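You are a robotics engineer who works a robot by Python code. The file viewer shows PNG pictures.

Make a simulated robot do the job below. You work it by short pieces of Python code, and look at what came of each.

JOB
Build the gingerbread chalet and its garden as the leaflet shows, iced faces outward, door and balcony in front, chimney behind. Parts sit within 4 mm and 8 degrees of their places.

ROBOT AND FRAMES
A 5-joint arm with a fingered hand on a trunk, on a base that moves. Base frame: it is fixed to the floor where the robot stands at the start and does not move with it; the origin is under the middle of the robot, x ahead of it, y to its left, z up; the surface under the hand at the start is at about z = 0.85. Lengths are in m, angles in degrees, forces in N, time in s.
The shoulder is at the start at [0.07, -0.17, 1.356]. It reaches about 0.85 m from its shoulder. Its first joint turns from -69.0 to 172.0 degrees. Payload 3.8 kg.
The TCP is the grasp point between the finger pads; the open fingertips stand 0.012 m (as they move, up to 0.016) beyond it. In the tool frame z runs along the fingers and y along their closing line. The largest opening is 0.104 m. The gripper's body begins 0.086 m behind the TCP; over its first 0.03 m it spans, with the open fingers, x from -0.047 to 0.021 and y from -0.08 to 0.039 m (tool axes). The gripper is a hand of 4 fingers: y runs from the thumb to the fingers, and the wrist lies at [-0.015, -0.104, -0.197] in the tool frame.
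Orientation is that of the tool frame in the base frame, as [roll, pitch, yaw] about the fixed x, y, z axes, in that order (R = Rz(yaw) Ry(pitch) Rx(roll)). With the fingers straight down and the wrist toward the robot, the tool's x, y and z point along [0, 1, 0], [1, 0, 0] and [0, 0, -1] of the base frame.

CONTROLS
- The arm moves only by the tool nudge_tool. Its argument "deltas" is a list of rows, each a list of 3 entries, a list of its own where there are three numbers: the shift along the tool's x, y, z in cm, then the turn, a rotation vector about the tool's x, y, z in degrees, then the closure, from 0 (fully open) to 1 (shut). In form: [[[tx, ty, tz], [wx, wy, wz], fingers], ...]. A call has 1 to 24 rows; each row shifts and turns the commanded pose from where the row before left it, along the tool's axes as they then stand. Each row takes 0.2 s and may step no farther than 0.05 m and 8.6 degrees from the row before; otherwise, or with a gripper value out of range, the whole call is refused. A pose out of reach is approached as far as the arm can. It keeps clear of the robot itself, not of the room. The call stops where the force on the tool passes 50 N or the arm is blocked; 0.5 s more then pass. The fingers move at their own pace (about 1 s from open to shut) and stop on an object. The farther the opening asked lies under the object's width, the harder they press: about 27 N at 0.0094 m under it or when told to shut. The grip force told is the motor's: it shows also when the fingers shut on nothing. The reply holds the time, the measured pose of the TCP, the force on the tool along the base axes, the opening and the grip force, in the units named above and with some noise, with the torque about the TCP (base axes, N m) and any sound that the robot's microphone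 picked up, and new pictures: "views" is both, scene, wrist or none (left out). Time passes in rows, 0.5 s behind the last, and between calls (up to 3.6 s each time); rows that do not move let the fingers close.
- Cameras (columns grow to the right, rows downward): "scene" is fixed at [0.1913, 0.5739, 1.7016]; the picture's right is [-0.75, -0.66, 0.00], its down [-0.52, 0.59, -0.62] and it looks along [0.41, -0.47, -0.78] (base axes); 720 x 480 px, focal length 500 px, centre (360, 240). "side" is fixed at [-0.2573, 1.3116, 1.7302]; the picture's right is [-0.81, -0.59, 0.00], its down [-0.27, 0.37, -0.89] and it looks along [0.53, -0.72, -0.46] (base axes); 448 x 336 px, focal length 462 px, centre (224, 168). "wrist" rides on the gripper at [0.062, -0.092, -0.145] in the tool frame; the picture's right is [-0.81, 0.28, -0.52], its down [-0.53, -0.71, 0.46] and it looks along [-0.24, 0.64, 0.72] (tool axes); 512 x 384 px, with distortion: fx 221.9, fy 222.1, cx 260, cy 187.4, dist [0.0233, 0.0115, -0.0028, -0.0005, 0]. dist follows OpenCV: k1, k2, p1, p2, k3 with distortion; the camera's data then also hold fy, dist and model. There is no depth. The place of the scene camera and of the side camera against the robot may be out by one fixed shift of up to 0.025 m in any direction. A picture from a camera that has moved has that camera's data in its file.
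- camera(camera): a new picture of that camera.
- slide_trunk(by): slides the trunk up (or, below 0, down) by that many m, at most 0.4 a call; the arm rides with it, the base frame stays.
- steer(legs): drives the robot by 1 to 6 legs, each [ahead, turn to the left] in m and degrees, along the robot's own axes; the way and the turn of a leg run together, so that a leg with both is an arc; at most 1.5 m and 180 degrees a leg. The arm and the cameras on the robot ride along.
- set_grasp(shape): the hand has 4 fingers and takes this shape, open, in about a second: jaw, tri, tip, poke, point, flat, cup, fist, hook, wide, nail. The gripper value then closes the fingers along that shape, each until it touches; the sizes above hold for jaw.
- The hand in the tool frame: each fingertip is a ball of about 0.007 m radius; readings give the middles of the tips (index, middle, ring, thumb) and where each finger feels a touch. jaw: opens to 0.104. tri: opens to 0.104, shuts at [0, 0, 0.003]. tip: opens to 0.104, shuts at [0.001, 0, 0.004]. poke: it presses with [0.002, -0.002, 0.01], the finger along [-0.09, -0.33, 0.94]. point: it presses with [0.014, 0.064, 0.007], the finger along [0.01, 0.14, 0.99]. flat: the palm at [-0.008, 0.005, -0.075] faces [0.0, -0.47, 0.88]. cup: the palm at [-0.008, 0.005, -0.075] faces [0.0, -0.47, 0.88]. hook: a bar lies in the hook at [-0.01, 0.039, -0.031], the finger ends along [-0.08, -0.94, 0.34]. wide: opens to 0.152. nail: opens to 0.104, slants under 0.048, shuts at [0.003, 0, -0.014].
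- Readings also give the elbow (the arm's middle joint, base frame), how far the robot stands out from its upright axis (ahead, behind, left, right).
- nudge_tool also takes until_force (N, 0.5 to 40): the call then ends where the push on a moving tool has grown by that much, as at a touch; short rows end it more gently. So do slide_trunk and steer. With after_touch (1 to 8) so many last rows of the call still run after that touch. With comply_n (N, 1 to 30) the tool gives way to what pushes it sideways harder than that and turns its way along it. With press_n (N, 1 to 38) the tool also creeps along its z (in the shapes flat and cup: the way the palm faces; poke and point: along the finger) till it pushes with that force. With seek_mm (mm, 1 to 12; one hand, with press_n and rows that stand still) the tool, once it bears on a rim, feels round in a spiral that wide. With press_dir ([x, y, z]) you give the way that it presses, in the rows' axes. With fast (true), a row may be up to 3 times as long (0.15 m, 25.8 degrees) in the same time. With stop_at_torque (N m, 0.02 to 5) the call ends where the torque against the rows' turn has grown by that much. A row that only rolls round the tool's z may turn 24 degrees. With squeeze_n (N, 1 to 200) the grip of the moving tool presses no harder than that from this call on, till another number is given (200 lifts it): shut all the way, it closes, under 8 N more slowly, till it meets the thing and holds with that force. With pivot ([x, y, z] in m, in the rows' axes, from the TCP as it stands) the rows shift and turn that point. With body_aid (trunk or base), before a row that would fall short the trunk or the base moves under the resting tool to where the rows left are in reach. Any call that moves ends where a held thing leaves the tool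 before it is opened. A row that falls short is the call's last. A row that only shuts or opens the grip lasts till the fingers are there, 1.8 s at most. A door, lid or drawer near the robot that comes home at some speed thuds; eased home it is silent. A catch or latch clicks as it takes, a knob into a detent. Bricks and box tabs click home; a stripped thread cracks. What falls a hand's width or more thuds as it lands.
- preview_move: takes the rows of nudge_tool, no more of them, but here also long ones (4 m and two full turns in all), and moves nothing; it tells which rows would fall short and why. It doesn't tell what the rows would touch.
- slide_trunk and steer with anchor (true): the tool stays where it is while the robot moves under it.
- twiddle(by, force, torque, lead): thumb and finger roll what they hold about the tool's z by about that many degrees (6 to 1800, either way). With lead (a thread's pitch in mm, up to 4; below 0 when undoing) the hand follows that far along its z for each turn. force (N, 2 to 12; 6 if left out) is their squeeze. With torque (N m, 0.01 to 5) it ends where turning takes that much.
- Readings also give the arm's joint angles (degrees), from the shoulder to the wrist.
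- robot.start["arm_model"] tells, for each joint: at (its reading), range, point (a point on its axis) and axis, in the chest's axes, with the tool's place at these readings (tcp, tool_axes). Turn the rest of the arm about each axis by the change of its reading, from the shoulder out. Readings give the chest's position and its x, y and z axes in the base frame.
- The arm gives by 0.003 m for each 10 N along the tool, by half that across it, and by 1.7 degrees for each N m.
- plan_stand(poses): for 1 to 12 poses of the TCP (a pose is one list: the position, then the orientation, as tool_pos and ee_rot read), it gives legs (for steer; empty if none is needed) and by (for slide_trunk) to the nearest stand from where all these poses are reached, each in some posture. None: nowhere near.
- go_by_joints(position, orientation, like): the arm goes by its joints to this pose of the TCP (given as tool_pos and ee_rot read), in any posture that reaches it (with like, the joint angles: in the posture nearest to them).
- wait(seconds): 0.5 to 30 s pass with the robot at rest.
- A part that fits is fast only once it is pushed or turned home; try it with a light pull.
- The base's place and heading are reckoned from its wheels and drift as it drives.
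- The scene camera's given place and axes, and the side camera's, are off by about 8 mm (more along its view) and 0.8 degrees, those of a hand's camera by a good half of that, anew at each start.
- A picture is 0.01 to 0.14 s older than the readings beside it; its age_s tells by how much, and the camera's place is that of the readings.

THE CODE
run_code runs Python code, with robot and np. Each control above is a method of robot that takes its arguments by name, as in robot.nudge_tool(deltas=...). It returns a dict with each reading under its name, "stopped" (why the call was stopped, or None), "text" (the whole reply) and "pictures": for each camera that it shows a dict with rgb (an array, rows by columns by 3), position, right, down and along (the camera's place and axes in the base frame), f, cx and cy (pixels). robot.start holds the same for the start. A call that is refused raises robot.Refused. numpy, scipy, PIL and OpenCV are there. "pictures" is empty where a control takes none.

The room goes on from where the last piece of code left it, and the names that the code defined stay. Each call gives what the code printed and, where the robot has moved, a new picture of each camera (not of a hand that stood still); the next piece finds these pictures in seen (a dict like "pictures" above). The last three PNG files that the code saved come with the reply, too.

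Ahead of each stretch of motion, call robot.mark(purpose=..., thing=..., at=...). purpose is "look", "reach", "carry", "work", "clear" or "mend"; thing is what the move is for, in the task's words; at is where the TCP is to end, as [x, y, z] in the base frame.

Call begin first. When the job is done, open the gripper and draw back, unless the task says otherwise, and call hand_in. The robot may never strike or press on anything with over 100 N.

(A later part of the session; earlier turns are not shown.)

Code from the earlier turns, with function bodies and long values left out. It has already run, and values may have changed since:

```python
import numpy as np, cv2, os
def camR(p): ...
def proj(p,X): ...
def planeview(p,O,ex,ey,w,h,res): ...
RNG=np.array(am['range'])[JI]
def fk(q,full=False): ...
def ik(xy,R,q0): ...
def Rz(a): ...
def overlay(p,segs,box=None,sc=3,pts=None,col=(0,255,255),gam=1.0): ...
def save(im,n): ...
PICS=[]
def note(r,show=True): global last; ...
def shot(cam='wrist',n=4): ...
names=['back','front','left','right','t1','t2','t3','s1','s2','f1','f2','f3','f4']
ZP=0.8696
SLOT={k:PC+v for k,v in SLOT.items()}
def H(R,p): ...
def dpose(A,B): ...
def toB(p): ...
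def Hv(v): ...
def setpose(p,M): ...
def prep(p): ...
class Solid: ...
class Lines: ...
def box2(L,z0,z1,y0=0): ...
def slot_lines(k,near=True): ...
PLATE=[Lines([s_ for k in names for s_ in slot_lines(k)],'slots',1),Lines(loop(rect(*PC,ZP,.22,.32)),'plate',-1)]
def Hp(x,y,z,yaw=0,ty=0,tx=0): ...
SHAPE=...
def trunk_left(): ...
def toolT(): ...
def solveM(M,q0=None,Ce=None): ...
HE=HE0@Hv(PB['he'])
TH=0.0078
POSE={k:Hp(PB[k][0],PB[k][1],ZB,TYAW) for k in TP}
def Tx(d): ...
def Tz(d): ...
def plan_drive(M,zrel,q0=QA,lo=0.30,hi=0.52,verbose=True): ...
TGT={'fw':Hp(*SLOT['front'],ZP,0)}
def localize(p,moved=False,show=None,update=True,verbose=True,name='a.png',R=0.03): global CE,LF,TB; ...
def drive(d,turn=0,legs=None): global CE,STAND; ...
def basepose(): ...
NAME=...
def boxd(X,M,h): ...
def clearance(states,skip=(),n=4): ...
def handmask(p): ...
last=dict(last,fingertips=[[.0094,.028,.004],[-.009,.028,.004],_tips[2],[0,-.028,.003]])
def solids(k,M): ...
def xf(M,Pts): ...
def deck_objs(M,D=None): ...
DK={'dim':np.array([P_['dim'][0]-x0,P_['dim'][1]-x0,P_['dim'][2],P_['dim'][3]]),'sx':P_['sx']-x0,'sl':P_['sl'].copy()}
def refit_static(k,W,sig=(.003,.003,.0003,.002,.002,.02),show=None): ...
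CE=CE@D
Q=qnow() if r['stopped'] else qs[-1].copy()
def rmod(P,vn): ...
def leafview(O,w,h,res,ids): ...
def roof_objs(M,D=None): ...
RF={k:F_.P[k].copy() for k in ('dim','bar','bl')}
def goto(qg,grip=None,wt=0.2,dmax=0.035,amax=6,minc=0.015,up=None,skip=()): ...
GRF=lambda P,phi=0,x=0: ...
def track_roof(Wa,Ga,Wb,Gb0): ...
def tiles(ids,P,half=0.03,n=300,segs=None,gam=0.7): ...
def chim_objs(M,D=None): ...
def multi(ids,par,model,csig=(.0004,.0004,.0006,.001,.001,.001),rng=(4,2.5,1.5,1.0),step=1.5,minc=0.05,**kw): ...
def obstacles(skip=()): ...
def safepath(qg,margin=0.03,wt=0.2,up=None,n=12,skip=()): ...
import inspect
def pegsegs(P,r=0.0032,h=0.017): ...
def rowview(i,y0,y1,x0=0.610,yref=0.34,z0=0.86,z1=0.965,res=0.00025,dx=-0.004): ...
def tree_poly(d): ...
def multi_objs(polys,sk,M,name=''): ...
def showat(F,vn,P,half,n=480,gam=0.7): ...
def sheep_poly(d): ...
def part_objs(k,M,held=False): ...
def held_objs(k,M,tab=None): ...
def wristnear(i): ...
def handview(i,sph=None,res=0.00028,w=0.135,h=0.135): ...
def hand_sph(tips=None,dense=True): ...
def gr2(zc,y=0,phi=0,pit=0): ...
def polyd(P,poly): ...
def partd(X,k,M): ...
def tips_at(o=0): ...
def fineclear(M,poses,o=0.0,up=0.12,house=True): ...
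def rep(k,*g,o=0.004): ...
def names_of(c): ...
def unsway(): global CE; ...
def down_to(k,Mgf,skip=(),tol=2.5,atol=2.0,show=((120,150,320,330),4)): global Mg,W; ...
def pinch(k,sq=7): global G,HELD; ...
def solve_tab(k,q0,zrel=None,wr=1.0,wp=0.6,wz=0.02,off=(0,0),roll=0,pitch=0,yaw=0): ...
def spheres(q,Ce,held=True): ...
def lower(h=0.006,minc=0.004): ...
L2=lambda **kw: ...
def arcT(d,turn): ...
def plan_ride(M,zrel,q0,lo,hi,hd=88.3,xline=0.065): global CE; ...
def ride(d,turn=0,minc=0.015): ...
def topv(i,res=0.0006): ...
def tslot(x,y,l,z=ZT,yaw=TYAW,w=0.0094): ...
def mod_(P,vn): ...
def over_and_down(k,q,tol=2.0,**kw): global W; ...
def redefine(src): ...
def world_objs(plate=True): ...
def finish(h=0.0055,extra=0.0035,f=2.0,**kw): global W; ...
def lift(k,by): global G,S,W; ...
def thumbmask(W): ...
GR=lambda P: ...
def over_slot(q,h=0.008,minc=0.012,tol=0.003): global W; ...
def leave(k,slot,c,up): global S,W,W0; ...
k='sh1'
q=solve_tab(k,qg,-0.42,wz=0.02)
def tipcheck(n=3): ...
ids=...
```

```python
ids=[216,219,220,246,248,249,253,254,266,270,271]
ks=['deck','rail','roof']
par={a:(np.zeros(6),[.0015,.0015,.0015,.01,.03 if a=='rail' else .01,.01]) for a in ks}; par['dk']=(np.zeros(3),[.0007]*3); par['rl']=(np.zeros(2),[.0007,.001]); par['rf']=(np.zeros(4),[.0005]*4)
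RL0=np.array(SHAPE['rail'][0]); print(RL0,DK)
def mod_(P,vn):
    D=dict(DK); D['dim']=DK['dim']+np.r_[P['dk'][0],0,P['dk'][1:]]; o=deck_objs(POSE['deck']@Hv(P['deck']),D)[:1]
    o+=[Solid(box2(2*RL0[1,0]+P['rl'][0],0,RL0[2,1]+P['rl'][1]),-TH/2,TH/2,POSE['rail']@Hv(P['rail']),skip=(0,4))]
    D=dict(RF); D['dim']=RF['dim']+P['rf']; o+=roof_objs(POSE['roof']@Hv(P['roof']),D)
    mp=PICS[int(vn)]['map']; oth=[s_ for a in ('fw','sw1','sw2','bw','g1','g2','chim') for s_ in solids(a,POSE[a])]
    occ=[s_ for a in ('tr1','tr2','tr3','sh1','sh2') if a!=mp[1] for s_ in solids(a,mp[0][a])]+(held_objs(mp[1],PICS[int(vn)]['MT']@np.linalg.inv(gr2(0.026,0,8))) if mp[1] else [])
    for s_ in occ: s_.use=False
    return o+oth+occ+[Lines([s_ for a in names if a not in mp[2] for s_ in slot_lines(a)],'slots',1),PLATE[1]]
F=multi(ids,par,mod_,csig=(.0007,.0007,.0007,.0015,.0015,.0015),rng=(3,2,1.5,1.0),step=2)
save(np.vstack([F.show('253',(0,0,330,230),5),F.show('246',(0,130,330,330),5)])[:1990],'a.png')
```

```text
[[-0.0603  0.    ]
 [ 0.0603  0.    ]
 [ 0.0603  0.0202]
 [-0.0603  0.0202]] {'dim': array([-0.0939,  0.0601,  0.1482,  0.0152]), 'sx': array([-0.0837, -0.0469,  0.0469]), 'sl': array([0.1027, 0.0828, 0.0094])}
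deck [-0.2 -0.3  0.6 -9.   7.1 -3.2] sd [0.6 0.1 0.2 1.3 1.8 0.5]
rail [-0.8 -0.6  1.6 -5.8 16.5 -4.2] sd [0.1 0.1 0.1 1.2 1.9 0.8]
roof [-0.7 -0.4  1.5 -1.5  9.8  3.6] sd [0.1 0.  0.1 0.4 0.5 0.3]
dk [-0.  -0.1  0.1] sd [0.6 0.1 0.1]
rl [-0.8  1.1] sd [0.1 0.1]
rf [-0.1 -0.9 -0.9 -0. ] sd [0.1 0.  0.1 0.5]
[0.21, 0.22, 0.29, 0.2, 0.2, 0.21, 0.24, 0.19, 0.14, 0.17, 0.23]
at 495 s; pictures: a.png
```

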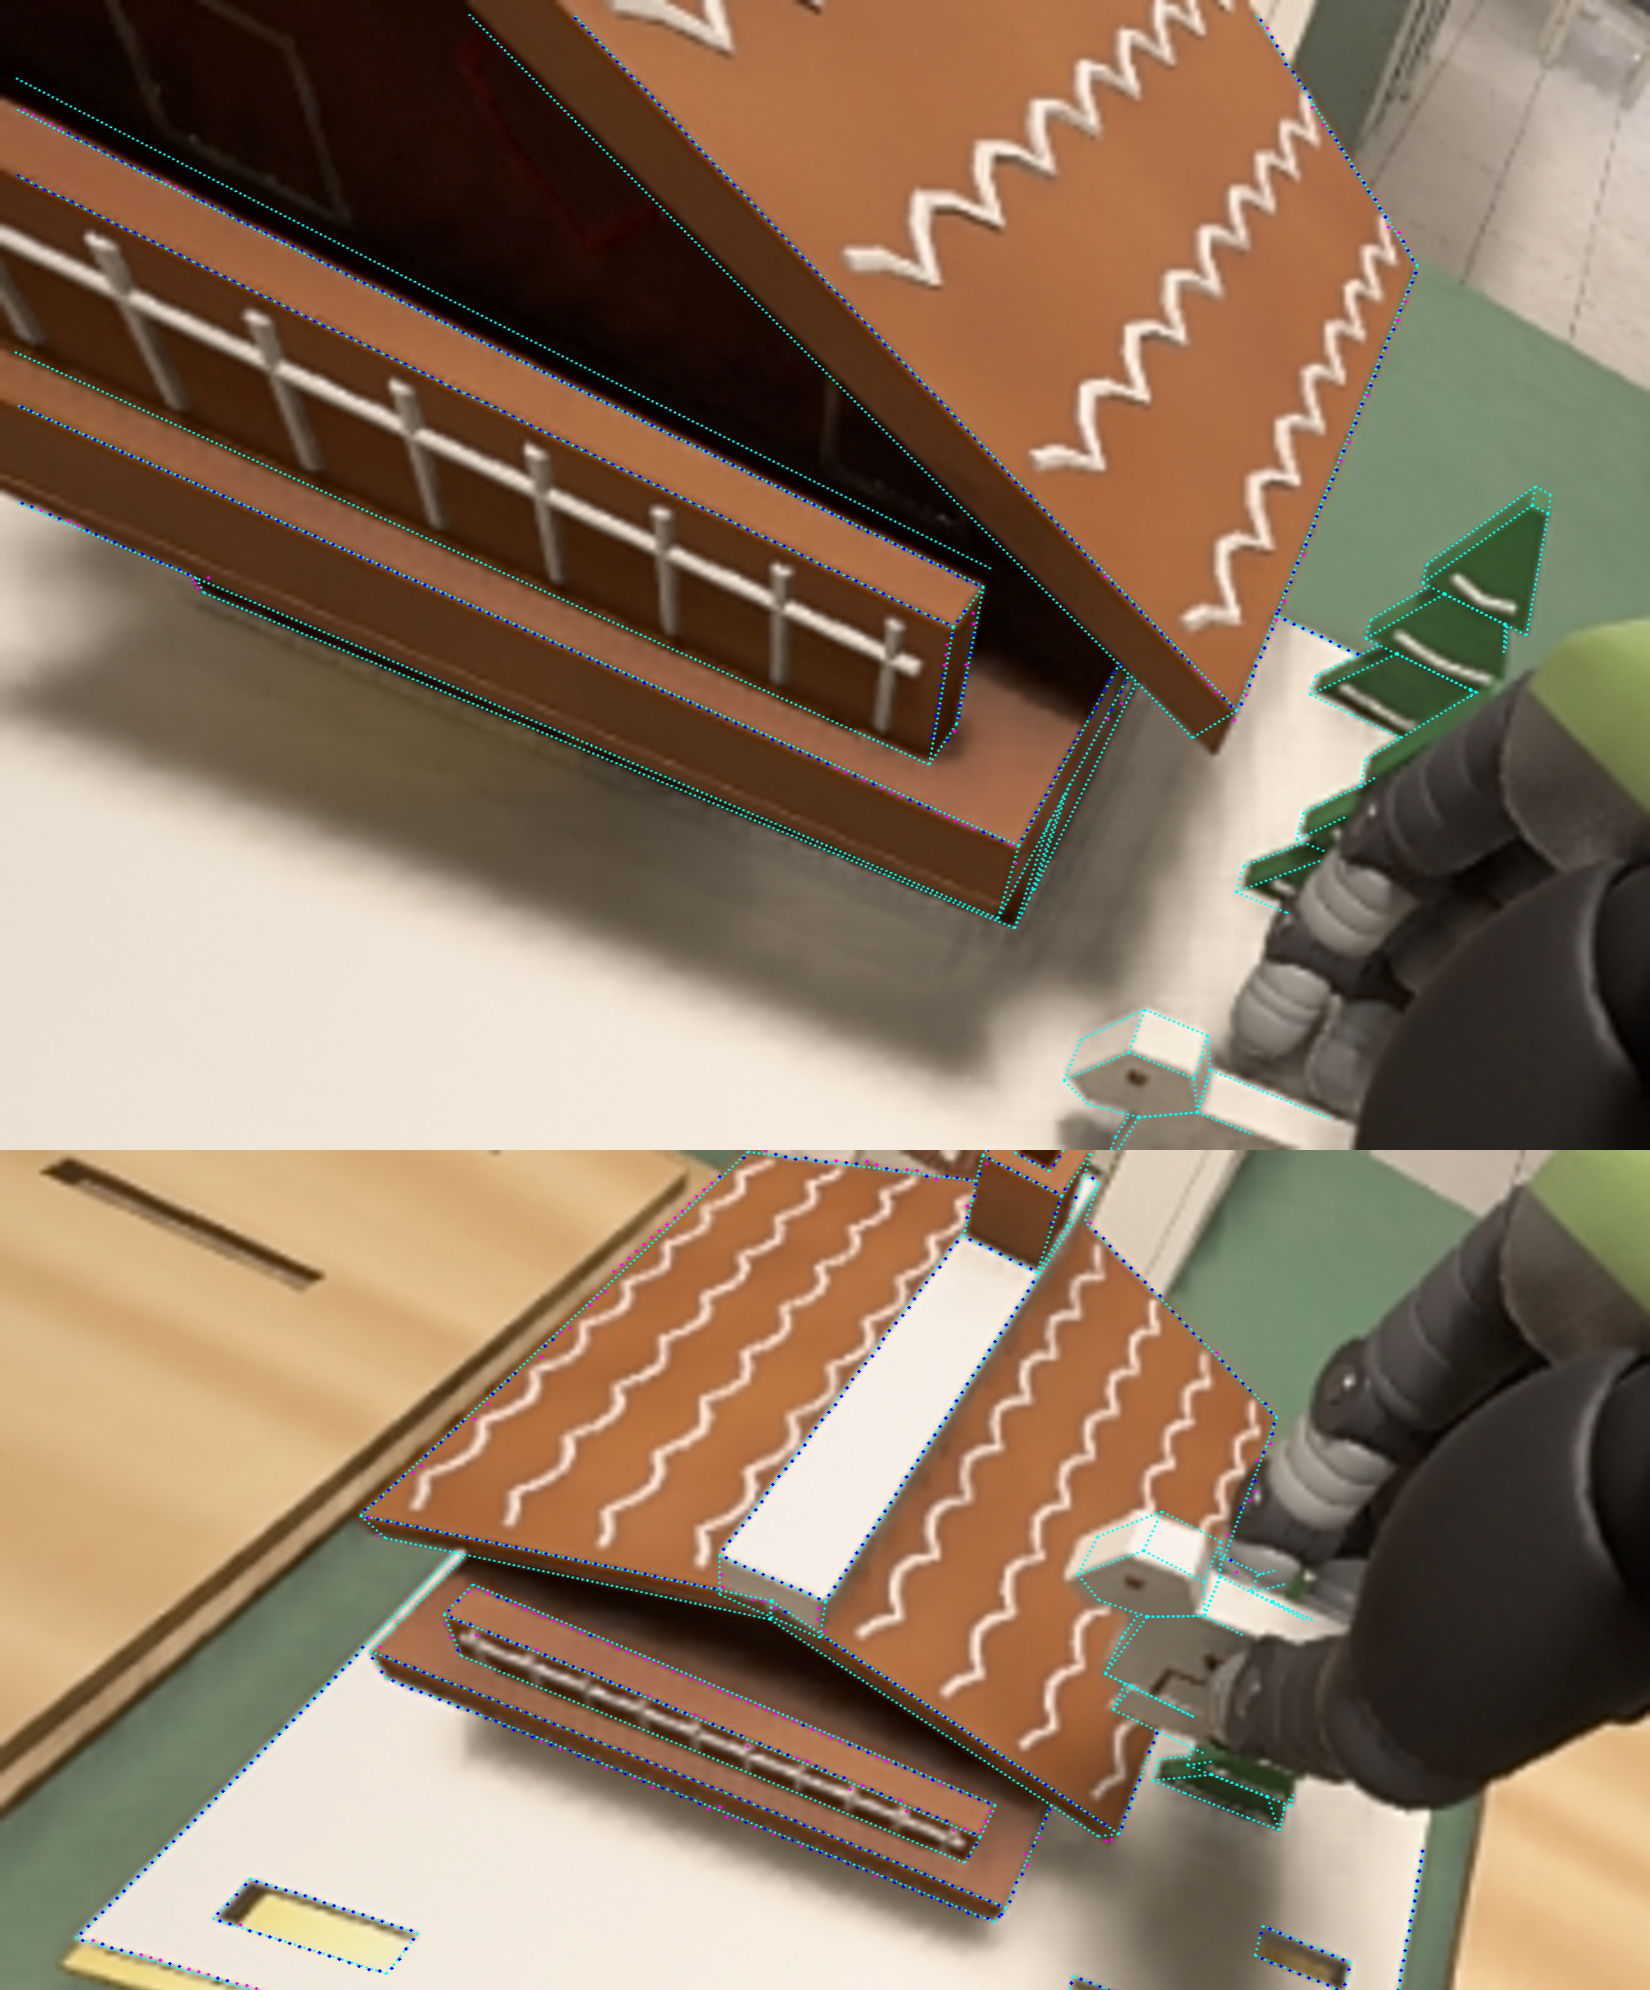

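```python
for a in ks: POSE[a]=POSE[a]@Hv(F.P[a])
DK['dim']=DK['dim']+np.r_[F.P['dk'][0],0,F.P['dk'][1:]]; RF['dim']=RF['dim']+F.P['rf']; SHAPE['rail']=[box2(2*RL0[1,0]+F.P['rl'][0],0,RL0[2,1]+F.P['rl'][1])]
for a in ks: print(a,dpose(TGT[a],POSE[a]))
PADC=H(np.eye(3),[0,-0.0010,0.0036])
OBS=obstacles(); BX={a:OBS[a] for a in('deck','rail','slab1','slab-1')}
def fclear(M,o=0.004,up=0.08,parts=('sh1','sh2')):
    S0=hand_sph(tips_at(o)); S0=S0[S0[:,1]>0]; X0=xf(M,S0[:,:3]); zs=np.arange(0,up,0.004); X=(X0[None]+zs[:,None,None]*[0,0,1]).reshape(-1,3); r=np.tile(S0[:,3],len(zs))
    res={a:(partd(X,a,POSE[a])-r).min() for a in parts}; res.update({a:(boxd(X,Mo,h)-r).min() for a,(Mo,h) in BX.items()}); a=min(res,key=res.get); return a,res[a]
def contacts(g):
    t=xf(gr2(*g),np.array(tips_at(0))[[0,1,3]]); return t
for s_ in ('f1','f2','f3'):
    T_=Hp(*SLOT[s_],ZP); print(s_)
    for pit in (8,12,16):
        row=[]
        for phi in (-20,-10,0,10,20):
            best=None
            for y in (-0.015,-0.008,0,0.008,0.015):
                t=contacts((0.015,y,phi,pit)); zc=0.015+0.0185-t[:,2].max(); a,c=fclear(T_@gr2(zc,y,phi,pit))
                if best is None or c>best[0]+0.0005: best=(c,y,zc)
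            row.append('phi%d: %.1f (y%d z%.1f)'%(phi,best[0]*1000,best[1]*1000,best[2]*1000))
        print('  pit',pit,' | '.join(row))
```

```text
deck [-1.16  0.18  0.33 -0.49  0.42 -0.98]
rail [-0.76 -0.6   1.55 -0.32  0.95 -0.24]
roof [-2.14 -0.75  1.24 -0.02  0.14 -0.2 ]
f1
  pit 8 phi-20: 4.4 (y15 z14.4) | phi-10: -0.2 (y15 z15.8) | phi0: -2.3 (y15 z17.3) | phi10: -2.8 (y15 z15.9) | phi20: -3.3 (y15 z14.5)
  pit 12 phi-20: 6.1 (y15 z13.7) | phi-10: 2.1 (y15 z15.2) | phi0: 0.4 (y15 z16.6) | phi10: -0.2 (y15 z15.2) | phi20: -1.0 (y15 z13.9)
  pit 16 phi-20: 8.2 (y15 z13.1) | phi-10: 4.8 (y15 z14.5) | phi0: 3.3 (y15 z16.0) | phi10: 2.5 (y15 z14.6) | phi20: 1.5 (y15 z13.3)
f2
  pit 8 phi-20: -4.0 (y15 z14.4) | phi-10: -4.6 (y-15 z15.8) | phi0: -1.5 (y-15 z17.3) | phi10: 3.2 (y-15 z15.9) | phi20: 0.4 (y-8 z14.5)
  pit 12 phi-20: -1.1 (y15 z13.7) | phi-10: -1.8 (y-15 z15.2) | phi0: 0.3 (y-15 z16.6) | phi10: 4.3 (y-15 z15.2) | phi20: 1.7 (y-8 z13.9)
  pit 16 phi-20: 1.9 (y15 z13.1) | phi-10: 1.2 (y-15 z14.5) | phi0: 2.6 (y-15 z16.0) | phi10: 5.8 (y-15 z14.6) | phi20: 3.4 (y-15 z13.3)
f3
  pit 8 phi-20: 2.8 (y-15 z14.4) | phi-10: 2.9 (y-15 z15.8) | phi0: 2.6 (y-15 z17.3) | phi10: 1.4 (y-15 z15.9) | phi20: 0.8 (y-15 z14.5)
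  pit 12 phi-20: 4.8 (y-15 z13.7) | phi-10: 4.6 (y-15 z15.2) | phi0: 4.3 (y-15 z16.6) | phi10: 3.2 (y-15 z15.2) | phi20: 2.3 (y-15 z13.9)
  pit 16 phi-20: 6.7 (y-15 z13.1) | phi-10: 6.5 (y-15 z14.5) | phi0: 6.1 (y-15 z16.0) | phi10: 5.0 (y-15 z14.6) | phi20: 4.1 (y-15 z13.3)
at 495 s; pictures: none, as the robot has not moved
```

```python
print(basepose())
def fam(M,nm,q0=np.array([-5,40,110,-95,100.])):
    L=np.linalg.inv(CE)@M; out=[]; q=q0
    for x in np.arange(0.26,0.56,0.03):
        qq,e,z=ik(np.array([x,L[1,3]]),L[:3,:3],q)
        if e<0.02: q=qq; out.append('x%.2f z%.2f m%d'%(x,z,np.minimum(qq-RNG[:,0],RNG[:,1]-qq).min()))
    print(nm,'yrel %.3f'%L[1,3],' | '.join(out),q.round(0))
for phi in (-20,-10,0,10):
    for pit in (8,14):
        fam(Hp(*SLOT['f1'],ZP)@gr2(0.015,0,phi,pit),'slot phi%d pit%d'%(phi,pit))
for phi in (-20,-10,0,10): fam(POSE['fe4']@gr2(0.015,0,phi,11),'tray phi%d'%phi)
```

```text
[ 0.053 -0.864  1.481 87.705]
slot phi-20 pit8 yrel -0.444  [ -5.  40. 110. -95. 100.]
slot phi-20 pit14 yrel -0.443  [ -5.  40. 110. -95. 100.]
slot phi-10 pit8 yrel -0.444  [ -5.  40. 110. -95. 100.]
slot phi-10 pit14 yrel -0.443  [ -5.  40. 110. -95. 100.]
slot phi0 pit8 yrel -0.444 x0.26 z-0.42 m9 | x0.29 z-0.41 m6 | x0.32 z-0.39 m2 [ -16.   46.  125. -113.  100.]
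slot phi0 pit14 yrel -0.443  [ -5.  40. 110. -95. 100.]
slot phi10 pit8 yrel -0.444 x0.26 z-0.41 m11 | x0.29 z-0.41 m13 | x0.32 z-0.40 m13 | x0.35 z-0.38 m9 | x0.38 z-0.35 m5 | x0.41 z-0.31 m0 [   1.   45.  124. -115.   93.]
slot phi10 pit14 yrel -0.443 x0.26 z-0.36 m3 | x0.29 z-0.35 m4 | x0.32 z-0.33 m1 [ -22.   57.  137. -114.  113.]
tray phi-20 yrel -0.428  [ -5.  40. 110. -95. 100.]
tray phi-10 yrel -0.428  [ -5.  40. 110. -95. 100.]
tray phi0 yrel -0.428  [ -5.  40. 110. -95. 100.]
tray phi10 yrel -0.428 x0.26 z-0.37 m3 | x0.29 z-0.36 m2 [ -29.   56.  139. -112.  119.]
at 495 s; pictures: none, as the robot has not moved
```

```python
def fam2(R,yrel,nm,hd=88.0):
    L=Rz(-hd)@R; out=[]; q=np.array([0,40,90,-90,95.]); ql=None
    for x in np.arange(0.26,0.58,0.04):
        qq,e,z=ik(np.array([x,yrel]),L,q)
        if e<0.02: q=qq; out.append('x%.2f z%.2f m%d'%(x,z,np.minimum(qq-RNG[:,0],RNG[:,1]-qq).min()))
    print(nm,' | '.join(out),q.round(0) if out else '')
for yrel in (-0.48,-0.52,-0.56):
    for phi,pit in ((-15,12),(-10,14),(0,14),(10,14),(0,8)):
        fam2(gr2(0.015,0,phi,pit)[:3,:3],yrel,'y%.2f phi%d pit%d'%(yrel,phi,pit))
```

```text
y-0.48 phi-15 pit12  
y-0.48 phi-10 pit14  
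y-0.48 phi0 pit14 x0.26 z-0.41 m10 | x0.30 z-0.38 m5 | x0.34 z-0.35 m0 [ -12.   52.  124. -115.   98.]
y-0.48 phi10 pit14 x0.26 z-0.40 m13 | x0.30 z-0.39 m15 | x0.34 z-0.37 m11 | x0.38 z-0.33 m6 [ -10.   53.  124. -108.  103.]
y-0.48 phi0 pit8 x0.26 z-0.46 m20 | x0.30 z-0.45 m16 | x0.34 z-0.42 m11 | x0.38 z-0.38 m5 [  -3.   45.  113. -109.   91.]
y-0.52 phi-15 pit12 x0.26 z-0.45 m8 | x0.30 z-0.41 m3 [ -12.   49.  109. -112.   89.]
y-0.52 phi-10 pit14 x0.26 z-0.44 m11 | x0.30 z-0.41 m6 [ -17.   51.  113. -109.   96.]
y-0.52 phi0 pit14 x0.26 z-0.44 m21 | x0.30 z-0.42 m17 | x0.34 z-0.40 m12 | x0.38 z-0.35 m7 [  -4.   51.  112. -108.   92.]
y-0.52 phi10 pit14 x0.26 z-0.43 m18 | x0.30 z-0.42 m25 | x0.34 z-0.40 m23 | x0.38 z-0.38 m19 | x0.42 z-0.34 m14 | x0.46 z-0.26 m5 [  13.   50.  111. -110.   84.]
y-0.52 phi0 pit8 x0.26 z-0.50 m31 | x0.30 z-0.49 m27 | x0.34 z-0.46 m23 | x0.38 z-0.43 m18 | x0.42 z-0.37 m11 [   5.   45.  102. -104.   85.]
y-0.56 phi-15 pit12 x0.26 z-0.48 m19 | x0.30 z-0.44 m13 | x0.34 z-0.39 m7 [  -3.   50.   99. -108.   82.]
y-0.56 phi-10 pit14 x0.26 z-0.47 m21 | x0.30 z-0.44 m16 | x0.34 z-0.40 m11 | x0.38 z-0.33 m3 [   4.   52.  103. -111.   80.]
y-0.56 phi0 pit14 x0.26 z-0.47 m30 | x0.30 z-0.46 m27 | x0.34 z-0.43 m23 | x0.38 z-0.39 m18 | x0.42 z-0.33 m11 [   5.   51.  102. -103.   85.]
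y-0.56 phi10 pit14 x0.26 z-0.45 m18 | x0.30 z-0.44 m30 | x0.34 z-0.43 m33 | x0.38 z-0.41 m30 | x0.42 z-0.38 m25 | x0.46 z-0.32 m19 [  7.  51. 101. -95.  89.]
y-0.56 phi0 pit8 x0.26 z-0.53 m37 | x0.30 z-0.52 m37 | x0.34 z-0.50 m33 | x0.38 z-0.46 m29 | x0.42 z-0.42 m23 | x0.46 z-0.34 m14 [  16.   46.   91. -101.   77.]
at 495 s; pictures: none, as the robot has not moved
```

```python
X=np.array([[x,y,0] for x in(-0.3,-0.4,-0.5) for y in np.arange(-1.1,0.3,0.2)]); res=[]
for i,p in enumerate(PICS):
    if 'MT' in p and p['cam']=='wrist':
        c=setpose(p,p['MT']@HE); cc=(X-c['position'])@camR(c).T; ok=(cc[:,2]>0.1)&(np.abs(cc[:,0]/cc[:,2])<1.1)&(np.abs(cc[:,1]/cc[:,2])<0.84)
        if ok.any():
            uv=proj(c,X[ok]); prep(p); uv=np.clip(uv,0,[511,383]).astype(int); res.append((int((~p['_mask'][uv[:,1],uv[:,0]]).sum()),i))
res.sort(reverse=True); print(res[:20])
sel=[res[j][1] for j in (0,3,6,9,12,15) if j<len(res)]
segs=[((x,y,0),(x,y+0.1,0)) for x in(-0.33,) for y in np.arange(-1.2,0.2,0.1)]
ims=[overlay(setpose(PICS[i],PICS[i]['MT']@HE),segs,None,1.25,col=(255,0,0)) for i in sel]
while len(ims)<6: ims.append(ims[0]*0)
save(np.vstack([np.hstack(ims[:3]),np.hstack(ims[3:])]),'a.png')
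```

```text
[(21, 35), (18, 30), (18, 29), (18, 28), (18, 27), (18, 26), (18, 25), (18, 24), (15, 117), (15, 34), (15, 31), (14, 32), (13, 33), (12, 119), (12, 118), (1, 93), (1, 83)]
at 495 s; pictures: a.png
```

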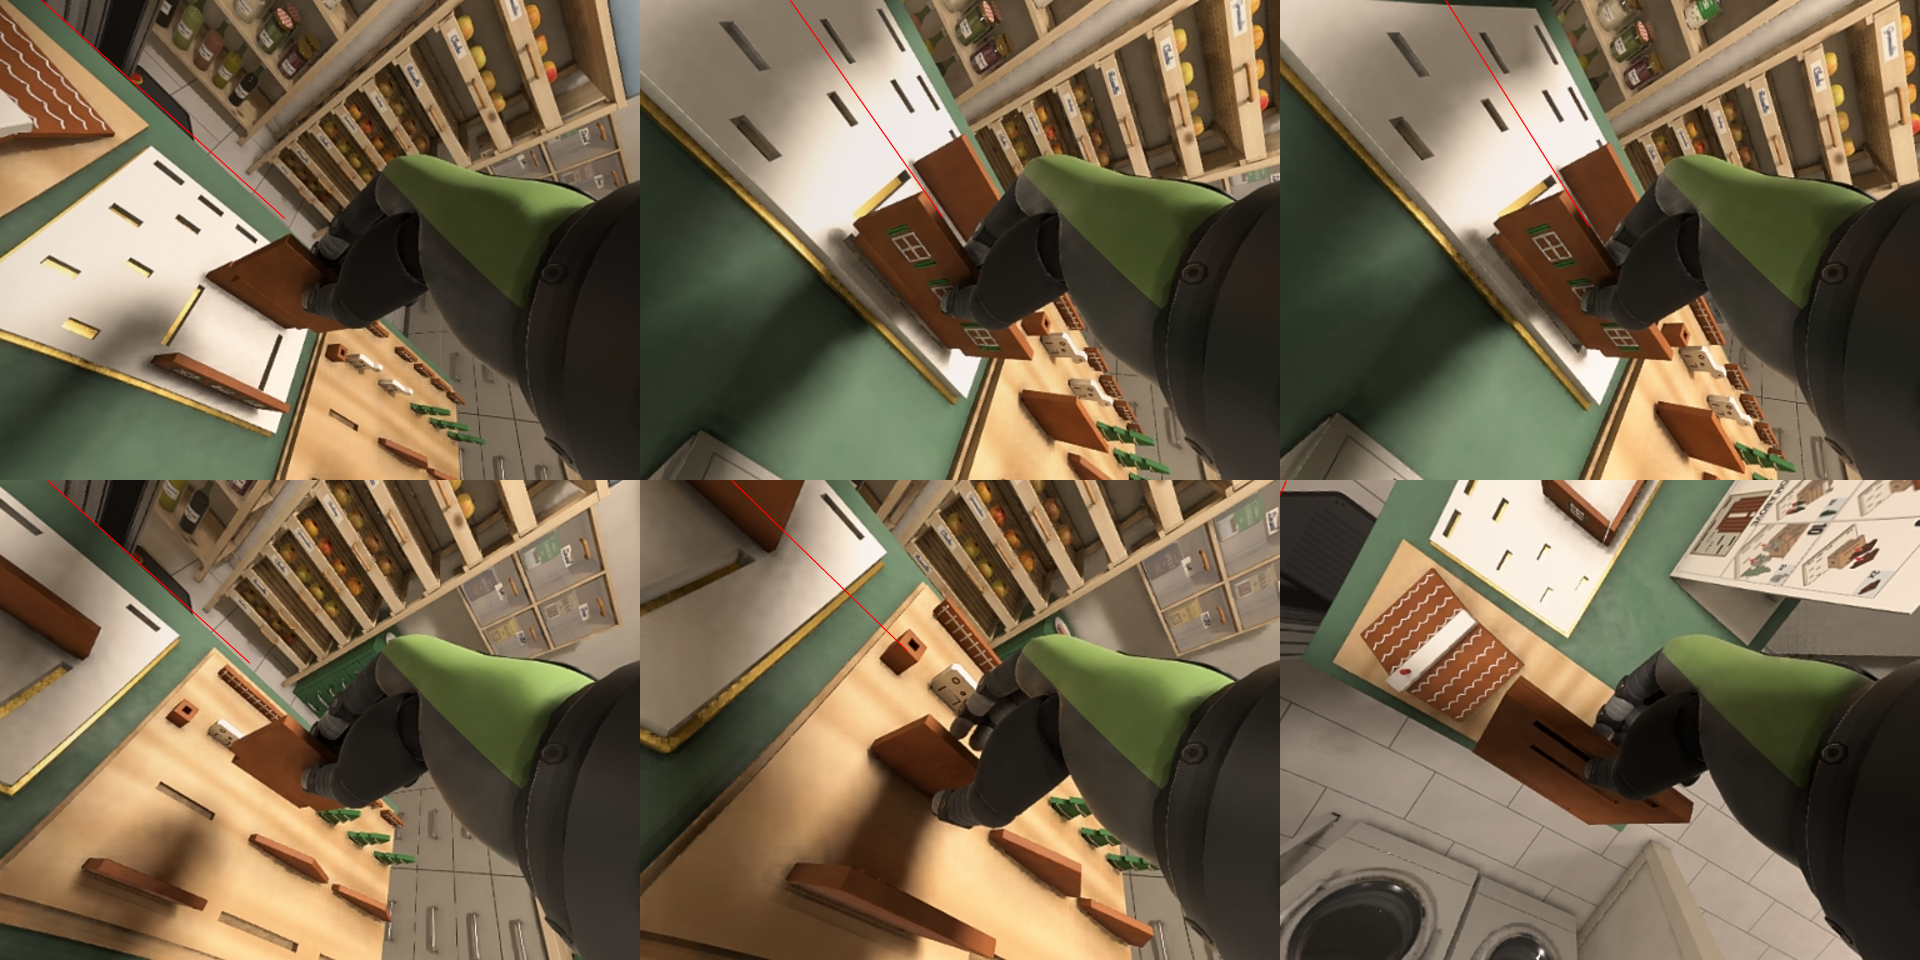

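```python
p=PICS[35]; c=setpose(p,p['MT']@HE)
im=planeview(c,[0.0,0.6,0],[0,-1,0],[-1,0,0],1.8,1.2,0.0015); im=(255*(im/255.)**0.7).astype(np.uint8).copy()
for x in np.arange(0,1.2,0.1): v=int(x/0.0015); cv2.line(im,(0,v),(30,v),(0,0,255),1); cv2.putText(im,'%.1f'%-x,(34,v+4),0,0.5,(0,0,255),1)
for y in np.arange(-1.2,0.6,0.2): u=int((0.6-y)/0.0015); cv2.line(im,(u,0),(u,20),(0,0,255),1); cv2.putText(im,'%.1f'%y,(u-14,34),0,0.5,(0,0,255),1)
save(im,'a.png')
```

```text
at 495 s; pictures: a.png
```

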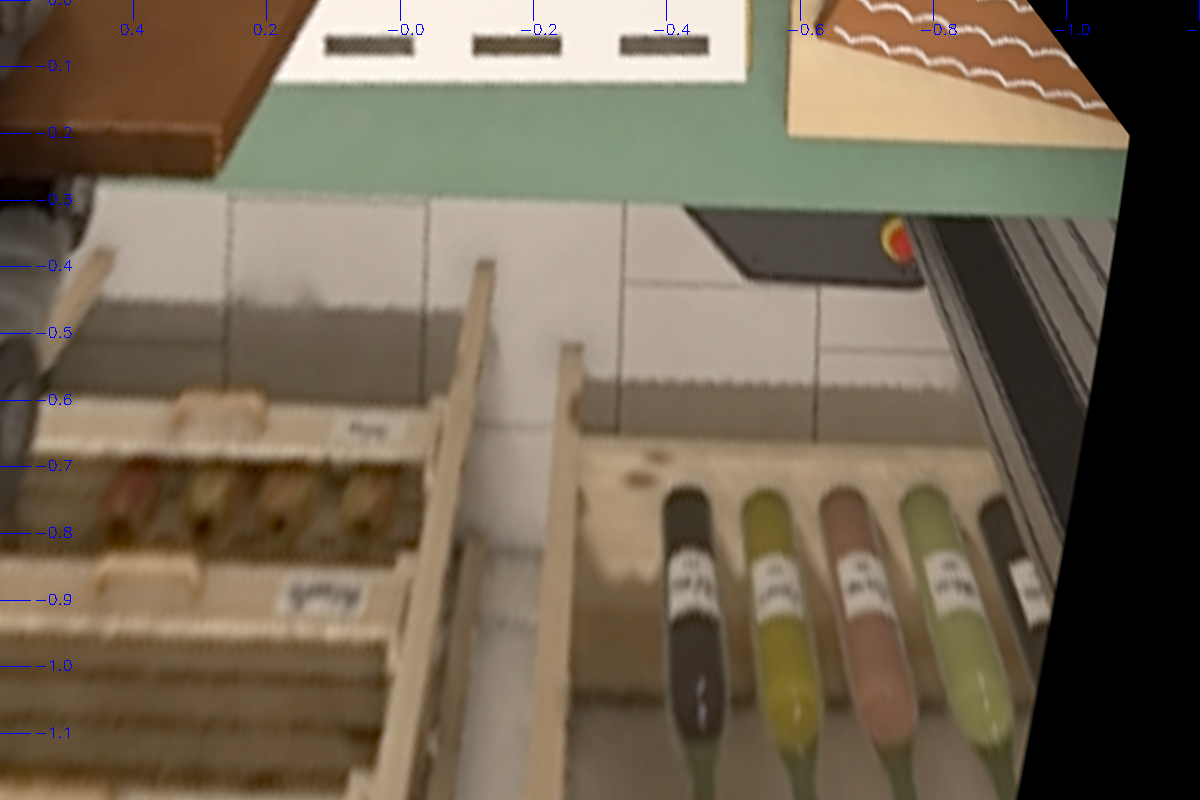

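```python
def hand_sph(tips=None,dense=True,shape=None):
    shape=shape or last.get('shape'); t=np.array(last['fingertips'] if tips is None else tips)*1000; oi=t[0][1]-7; om=t[1][1]-7; ot=t[3][1]+11; S=[]; sx=t[0][0]-8.2
    ch=[[(15,26,-79,9),(15+.45*sx,27+.62*oi,-41,9),(12+.75*sx,20+.85*oi,-16,8),(*t[0],7)],
        [(-14,31,-79,9),(-11.5,35+.62*om,-29,9),(-10,23+.85*om,-8,8),(*t[1],7)] if shape!='tip' else [(-14,31,-79,9),(-12,26,-31,9),(-11,-1,-44,8),(*t[1],7)],
        [(-36,27,-82,9),(-31,22,-35,8.5),(-27,-4,-48,8),(*t[2],7)],
        [(0,-33,-90,14),(-1,-32+.55*ot,-49,11),(0,-23+.8*ot,-20,8.5),(*t[3],7)]]
    ch+=[[(x,y,-88,13),(-15+(x+12)*.8,-45,-140,22)] for x,y in((11,23),(-12,27),(-34,24))]
    for c in ch:
        for a,b in zip(c[:-1],c[1:]): S+=list(np.linspace(a,b,7 if dense else 2))
    return np.array(S)/1000
def tips_tip(o=0): return [[0.001,0.0085+o,0.004],[-0.010,-0.002,-0.062],[-0.0247,-0.0038,-0.0649],[0.001,-0.0115-o,0.004]]
def fclear(M,o=0.0055,up=0.08,parts=('sh1','sh2')):
    S0=hand_sph(tips_tip(o),shape='tip'); S0=S0[S0[:,1]>0]; X0=xf(M,S0[:,:3]); zs=np.arange(0,up,0.004); X=(X0[None]+zs[:,None,None]*[0,0,1]).reshape(-1,3); r=np.tile(S0[:,3],len(zs))
    res={a:(partd(X,a,POSE[a])-r).min() for a in parts}; res.update({a:(boxd(X,Mo,h)-r).min() for a,(Mo,h) in BX.items()}); a=min(res,key=res.get); return a,round(res[a]*1000,1)
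PADC=H(np.eye(3),[0.001,-0.0010,0.004])
for s_ in ('f1','f2','f3'):
    print(s_,[(pit,fclear(Hp(*SLOT[s_],ZP)@gr2(0.016,0,10,pit))) for pit in (0,6,9,12,15)])
for yrel in (-0.46,-0.48,-0.50):
    for phi,pit in ((10,9),(10,13),(14,13)): fam2(gr2(0.015,0,phi,pit)[:3,:3],yrel,'y%.2f phi%d pit%d'%(yrel,phi,pit),90)
fam2((POSE['fe4']@gr2(0.015,0,10,9))[:3,:3],-0.48,'tray',90)
```

```text
f1 [(0, ('deck', np.float64(-0.2))), (6, ('deck', np.float64(4.8))), (9, ('deck', np.float64(7.5))), (12, ('deck', np.float64(10.2))), (15, ('deck', np.float64(12.5)))]
f2 [(0, ('deck', np.float64(-2.3))), (6, ('deck', np.float64(2.7))), (9, ('deck', np.float64(5.3))), (12, ('deck', np.float64(8.0))), (15, ('deck', np.float64(10.3)))]
f3 [(0, ('sh2', np.float64(3.7))), (6, ('sh2', np.float64(6.9))), (9, ('sh2', np.float64(8.3))), (12, ('sh2', np.float64(9.7))), (15, ('sh2', np.float64(11.1)))]
y-0.46 phi10 pit9 x0.26 z-0.42 m14 | x0.30 z-0.41 m15 | x0.34 z-0.39 m11 | x0.38 z-0.36 m6 [  -8.   48.  122. -109.  102.]
y-0.46 phi10 pit13 x0.26 z-0.39 m9 | x0.30 z-0.37 m8 | x0.34 z-0.35 m4 [ -18.   54.  130. -111.  110.]
y-0.46 phi14 pit13 x0.26 z-0.38 m7 | x0.30 z-0.37 m10 | x0.34 z-0.35 m8 | x0.38 z-0.31 m2 [  -9.   53.  129. -112.  106.]
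y-0.48 phi10 pit9 x0.26 z-0.44 m19 | x0.30 z-0.43 m21 | x0.34 z-0.41 m18 | x0.38 z-0.38 m13 | x0.42 z-0.34 m7 [   1.   46.  115. -108.   95.]
y-0.48 phi10 pit13 x0.26 z-0.40 m14 | x0.30 z-0.39 m15 | x0.34 z-0.37 m11 | x0.38 z-0.34 m5 [  -9.   52.  123. -109.  103.]
y-0.48 phi14 pit13 x0.26 z-0.40 m12 | x0.30 z-0.39 m15 | x0.34 z-0.37 m14 | x0.38 z-0.34 m10 | x0.42 z-0.29 m3 [   1.   51.  122. -111.   98.]
y-0.50 phi10 pit9 x0.26 z-0.45 m24 | x0.30 z-0.45 m27 | x0.34 z-0.43 m24 | x0.38 z-0.41 m19 | x0.42 z-0.37 m14 | x0.46 z-0.29 m5 [  12.   46.  109. -110.   87.]
y-0.50 phi10 pit13 x0.26 z-0.42 m19 | x0.30 z-0.41 m20 | x0.34 z-0.39 m17 | x0.38 z-0.36 m12 | x0.42 z-0.31 m5 [   1.   50.  116. -109.   95.]
y-0.50 phi14 pit13 x0.26 z-0.41 m15 | x0.30 z-0.40 m20 | x0.34 z-0.39 m20 | x0.38 z-0.37 m16 | x0.42 z-0.32 m11 | x0.46 z-0.24 m1 [  14.   50.  115. -113.   88.]
tray x0.26 z-0.44 m20 | x0.30 z-0.43 m20 | x0.34 z-0.41 m16 | x0.38 z-0.38 m11 | x0.42 z-0.33 m4 [   3.   46.  116. -111.   95.]
at 495 s; pictures: none, as the robot has not moved
```

```python
for k_,s_ in (('fe4','f4'),('fe3','f3'),('fe2','f2'),('fe1','f1')): TGT[k_]=Hp(*SLOT[s_],ZP)
GR=lambda P:P@gr2(0.016,0,10,10)
k='fe4'; robot.mark(purpose='reach',thing=NAME[k],at=toB(GR(POSE[k])[:3,3]))
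legs=[[0.36,5.3],[0.36,-3.2]]
Cs=[CE@arcT(s_*.36,s_*5.3) for s_ in np.linspace(0,1,20)]; Cs+=[Cs[-1]@arcT(s_*.36,-s_*3.2) for s_ in np.linspace(0,1,20)]; print(Cs[-1][:3,3]); assert clearance([(Q,C_) for C_ in Cs])>0.02
PLATEONLY=False; drive(0,legs=legs); W=shot(); localize(W,True); unsway(); print(basepose())
q,dz=solveM(GR(POSE[k]),np.array([-12,48,118,-100,105.])); print(q.round(1),dz,fk(q)[0],trunk_left())
```

```text
[ 0.0421 -0.1443  1.4808]
clear: [('bar', 0.033, 8), ('slab-1', 0.044, 8), ('slab1', 0.044, 8), ('chim', 0.063, 8)]
drove [0.731 0.039] 1.2  
coarse [171.5958  -0.0045  -0.006    0.015 ] of 646
loc d [-5.  -3.2 -0.9 -0.1 -2.8 12.1] sd [0.1 0.2 0.2 0.9 0.8 0.5] n 279 res 0.31 inl 0.71 | vs plan [-5.56 -3.93 -0.41 -0.1  -0.04  0.66] tcp [0.5814 0.3834 1.0624]
sway [ 0.   1.  -0.5]
[ 0.044 -0.143  1.48  89.594]
[ -19.7   51.   120.7 -100.8  112.3] -0.19191641740079668 [ 0.3403 -0.4774 -0.3985] [-0.936, 0.004]
at 500 s; pictures: scene, wrist, side
```

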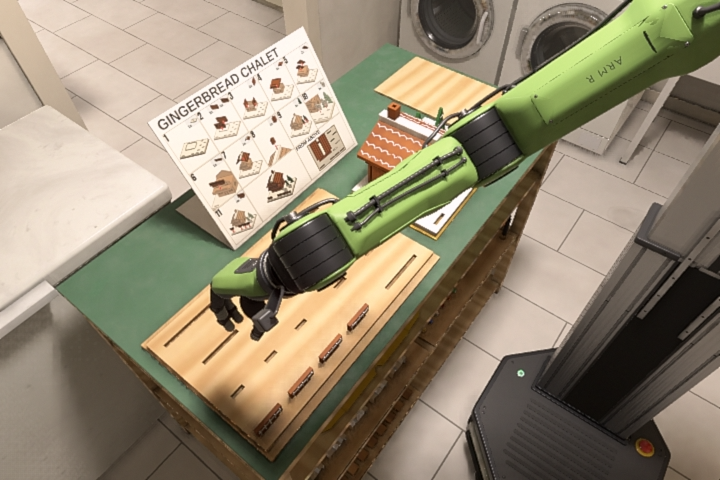

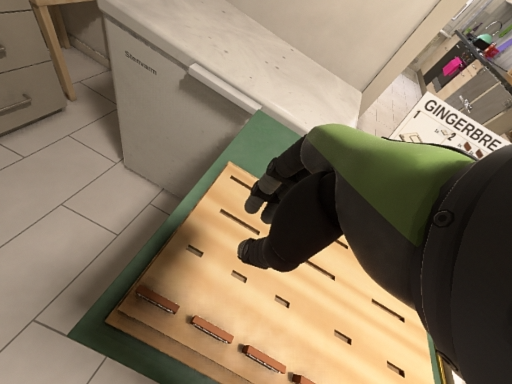

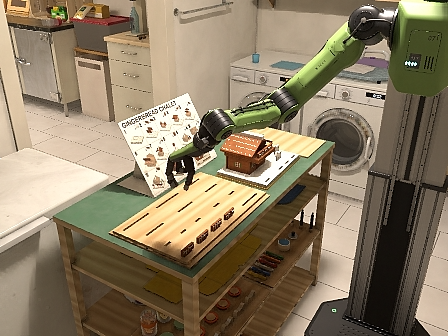

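```python
redefine(inspect.getsource(handmask).replace("('jaw','tri')","('jaw','tri','tip')"))
r=note(robot.set_grasp(shape='tip'),False); GRIP=0.0; print(r['fingertips'],r['finger_gap'])
goto(q,0.72,dmax=0.035,amax=6); print(last['fingertips']); W=shot(); localize(W); P=refit_static(k,W,sig=(.002,.002,.0007,.003,.003,.01),show=((100,170,330,384),4)); print(dpose(toolT(),GR(P)))
```

```text
[[0.0003, 0.0586, 0.003], [-0.0088, -0.0046, -0.0441], [-0.0255, -0.007, -0.0561], [0.0004, -0.0578, 0.0017]] 0.0979
clear: [('fe2', 0.158, 3), ('fe3', 0.158, 3), ('fe1', 0.163, 0), ('fe4', 0.164, 5)]
arm 8 rows; joints-cmd [-0.3  0.1  0.3  0.1  0.1] F [0.0, 0.1, 0.5] gap 0.0297 
[[0.0012, 0.021, 0.0038], [-0.0089, -0.0045, -0.0469], [-0.0252, -0.0066, -0.0557], [-0.0002, -0.0219, 0.0032]]
loc d [ 0.2  0.1 -0.2 -2.1 -1.5 -0.8] sd [0.1 0.2 0.1 0.5 0.5 0.2] n 663 res 0.18 inl 0.93 | vs plan [-0.23 -1.12  0.78 -0.07  0.11  0.26] tcp [0.5245 0.1927 1.0836]
fe4 moved [ 0.2 -0.  -0.1  0.2  0.2 -4.1] sd [0.3 0.2 0.7 3.  3.  4.8] n 43 res 0.26
[   0.38    1.09 -192.79    0.09   -0.09   -0.5 ]
at 504 s; pictures: scene, wrist, side, c.png
```

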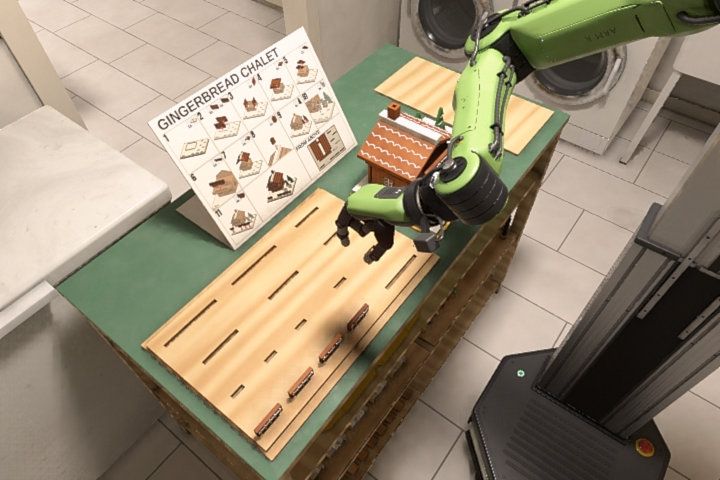

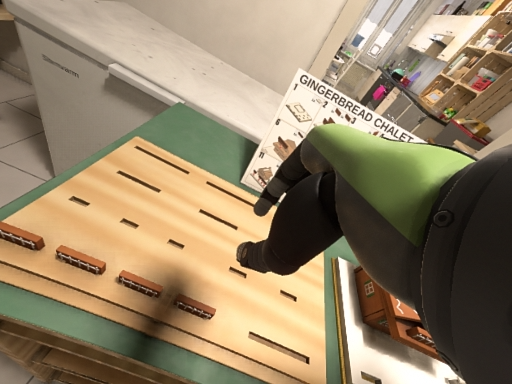

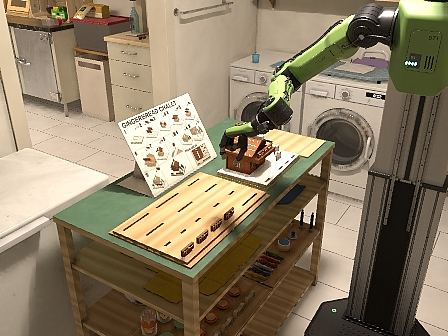

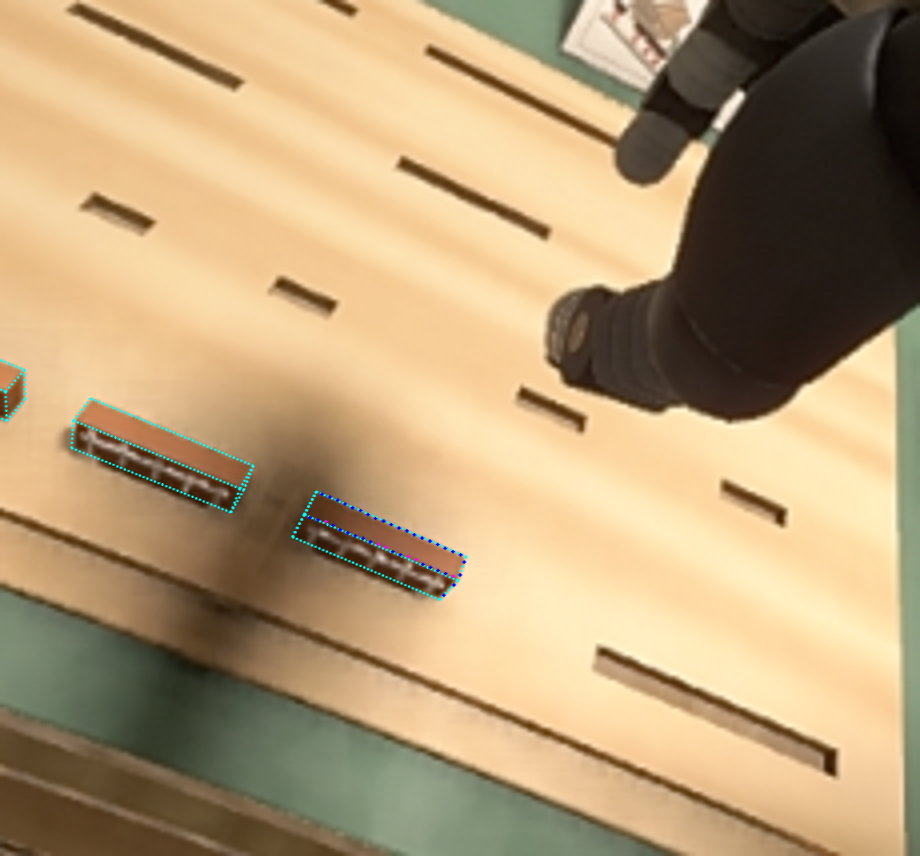

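```python
clearance([(Q,Tz(-0.193)@CE)],(k,),7); print(xf(Tz(-0.193)@CE,fk(Q,True)[2]).round(3))
for s_ in ('f1','f2','f3','f4'):
    M=Hp(*SLOT[s_],ZP)@gr2(0.016,0,10,10); d_,q_=plan_drive(M,-0.40,Q,0.28,0.42,False); C_=CE@Tx(d_); q_,dz_=solveM(M,q_,C_); print(s_,round(d_,3),q_.round(0)); clearance([(q_,Tz(dz_)@C_)],(),5)
```

```text
clear: [('table', 0.007, 0), ('fe3', 0.047, 0), ('bar', 0.08, 0), ('slab1', 0.087, 0), ('slab-1', 0.089, 0), ('rail', 0.092, 0), ('deck', 0.106, 0)]
[[ 0.146 -0.074  1.289]
 [ 0.215 -0.075  1.289]
 [ 0.479 -0.122  1.079]
 [ 0.387  0.148  1.062]
 [ 0.428  0.154  1.025]]
f1 -0.311 [-19.  51. 119. -98. 111.]
clear: [('deck', 0.004, 0), ('table', 0.006, 0), ('rail', 0.016, 0), ('slab1', 0.024, 0), ('slab-1', 0.039, 0)]
f2 -0.439 [-18.  51. 119. -98. 110.]
clear: [('deck', 0.002, 0), ('table', 0.006, 0), ('rail', 0.01, 0), ('sh2', 0.015, 0), ('slab-1', 0.024, 0)]
f3 -0.5 [-18.  51. 119. -98. 110.]
clear: [('sh2', 0.002, 0), ('table', 0.006, 0), ('deck', 0.031, 0), ('slab-1', 0.035, 0), ('sh1', 0.044, 0)]
f4 -0.562 [-19.  51. 119. -98. 110.]
clear: [('table', 0.006, 0), ('sh2', 0.025, 0), ('sh1', 0.036, 0), ('tr2', 0.078, 0), ('slab-1', 0.084, 0)]
at 504 s; pictures: none, as the robot has not moved
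```

```python
down_to(k,GR)
```

```text
fe4 moved [ 0.2 -0.  -0.1  0.2  0.2 -3.9] sd [0.3 0.2 0.7 3.  3.  4.9] n 43 res 0.27
to grasp [   0.39    1.09 -192.79    0.08   -0.09   -0.48]
clear: [('table', 0.007, 5), ('fe3', 0.047, 5), ('bar', 0.08, 5), ('slab1', 0.087, 5)]
trunk -0.1928 F [-0.4, -0.2, 0.1] M [-0.02, 0.0, -0.02] gap 0.0297 up left 0.197  
loc d [-0.5 -0.7 -0.2 -1.7  2.5 -1.8] sd [0.1 0.1 0.1 0.5 0.3 0.5] n 592 res 0.16 inl 0.90 | vs plan [-0.88  1.07  0.13 -0.07  0.27 -0.12] tcp [0.5237 0.1937 0.8909]
fe4 moved [ 0.  -0.  -0.2 -0.4  4.   3.8] sd [0.6 2.  0.6 2.9 9.  6.3] n 28 res 0.18
at grasp [ 1.2   0.05 -0.19  0.13 -0.14  0.07]
at 506 s; pictures: scene, wrist, side, c.png
```

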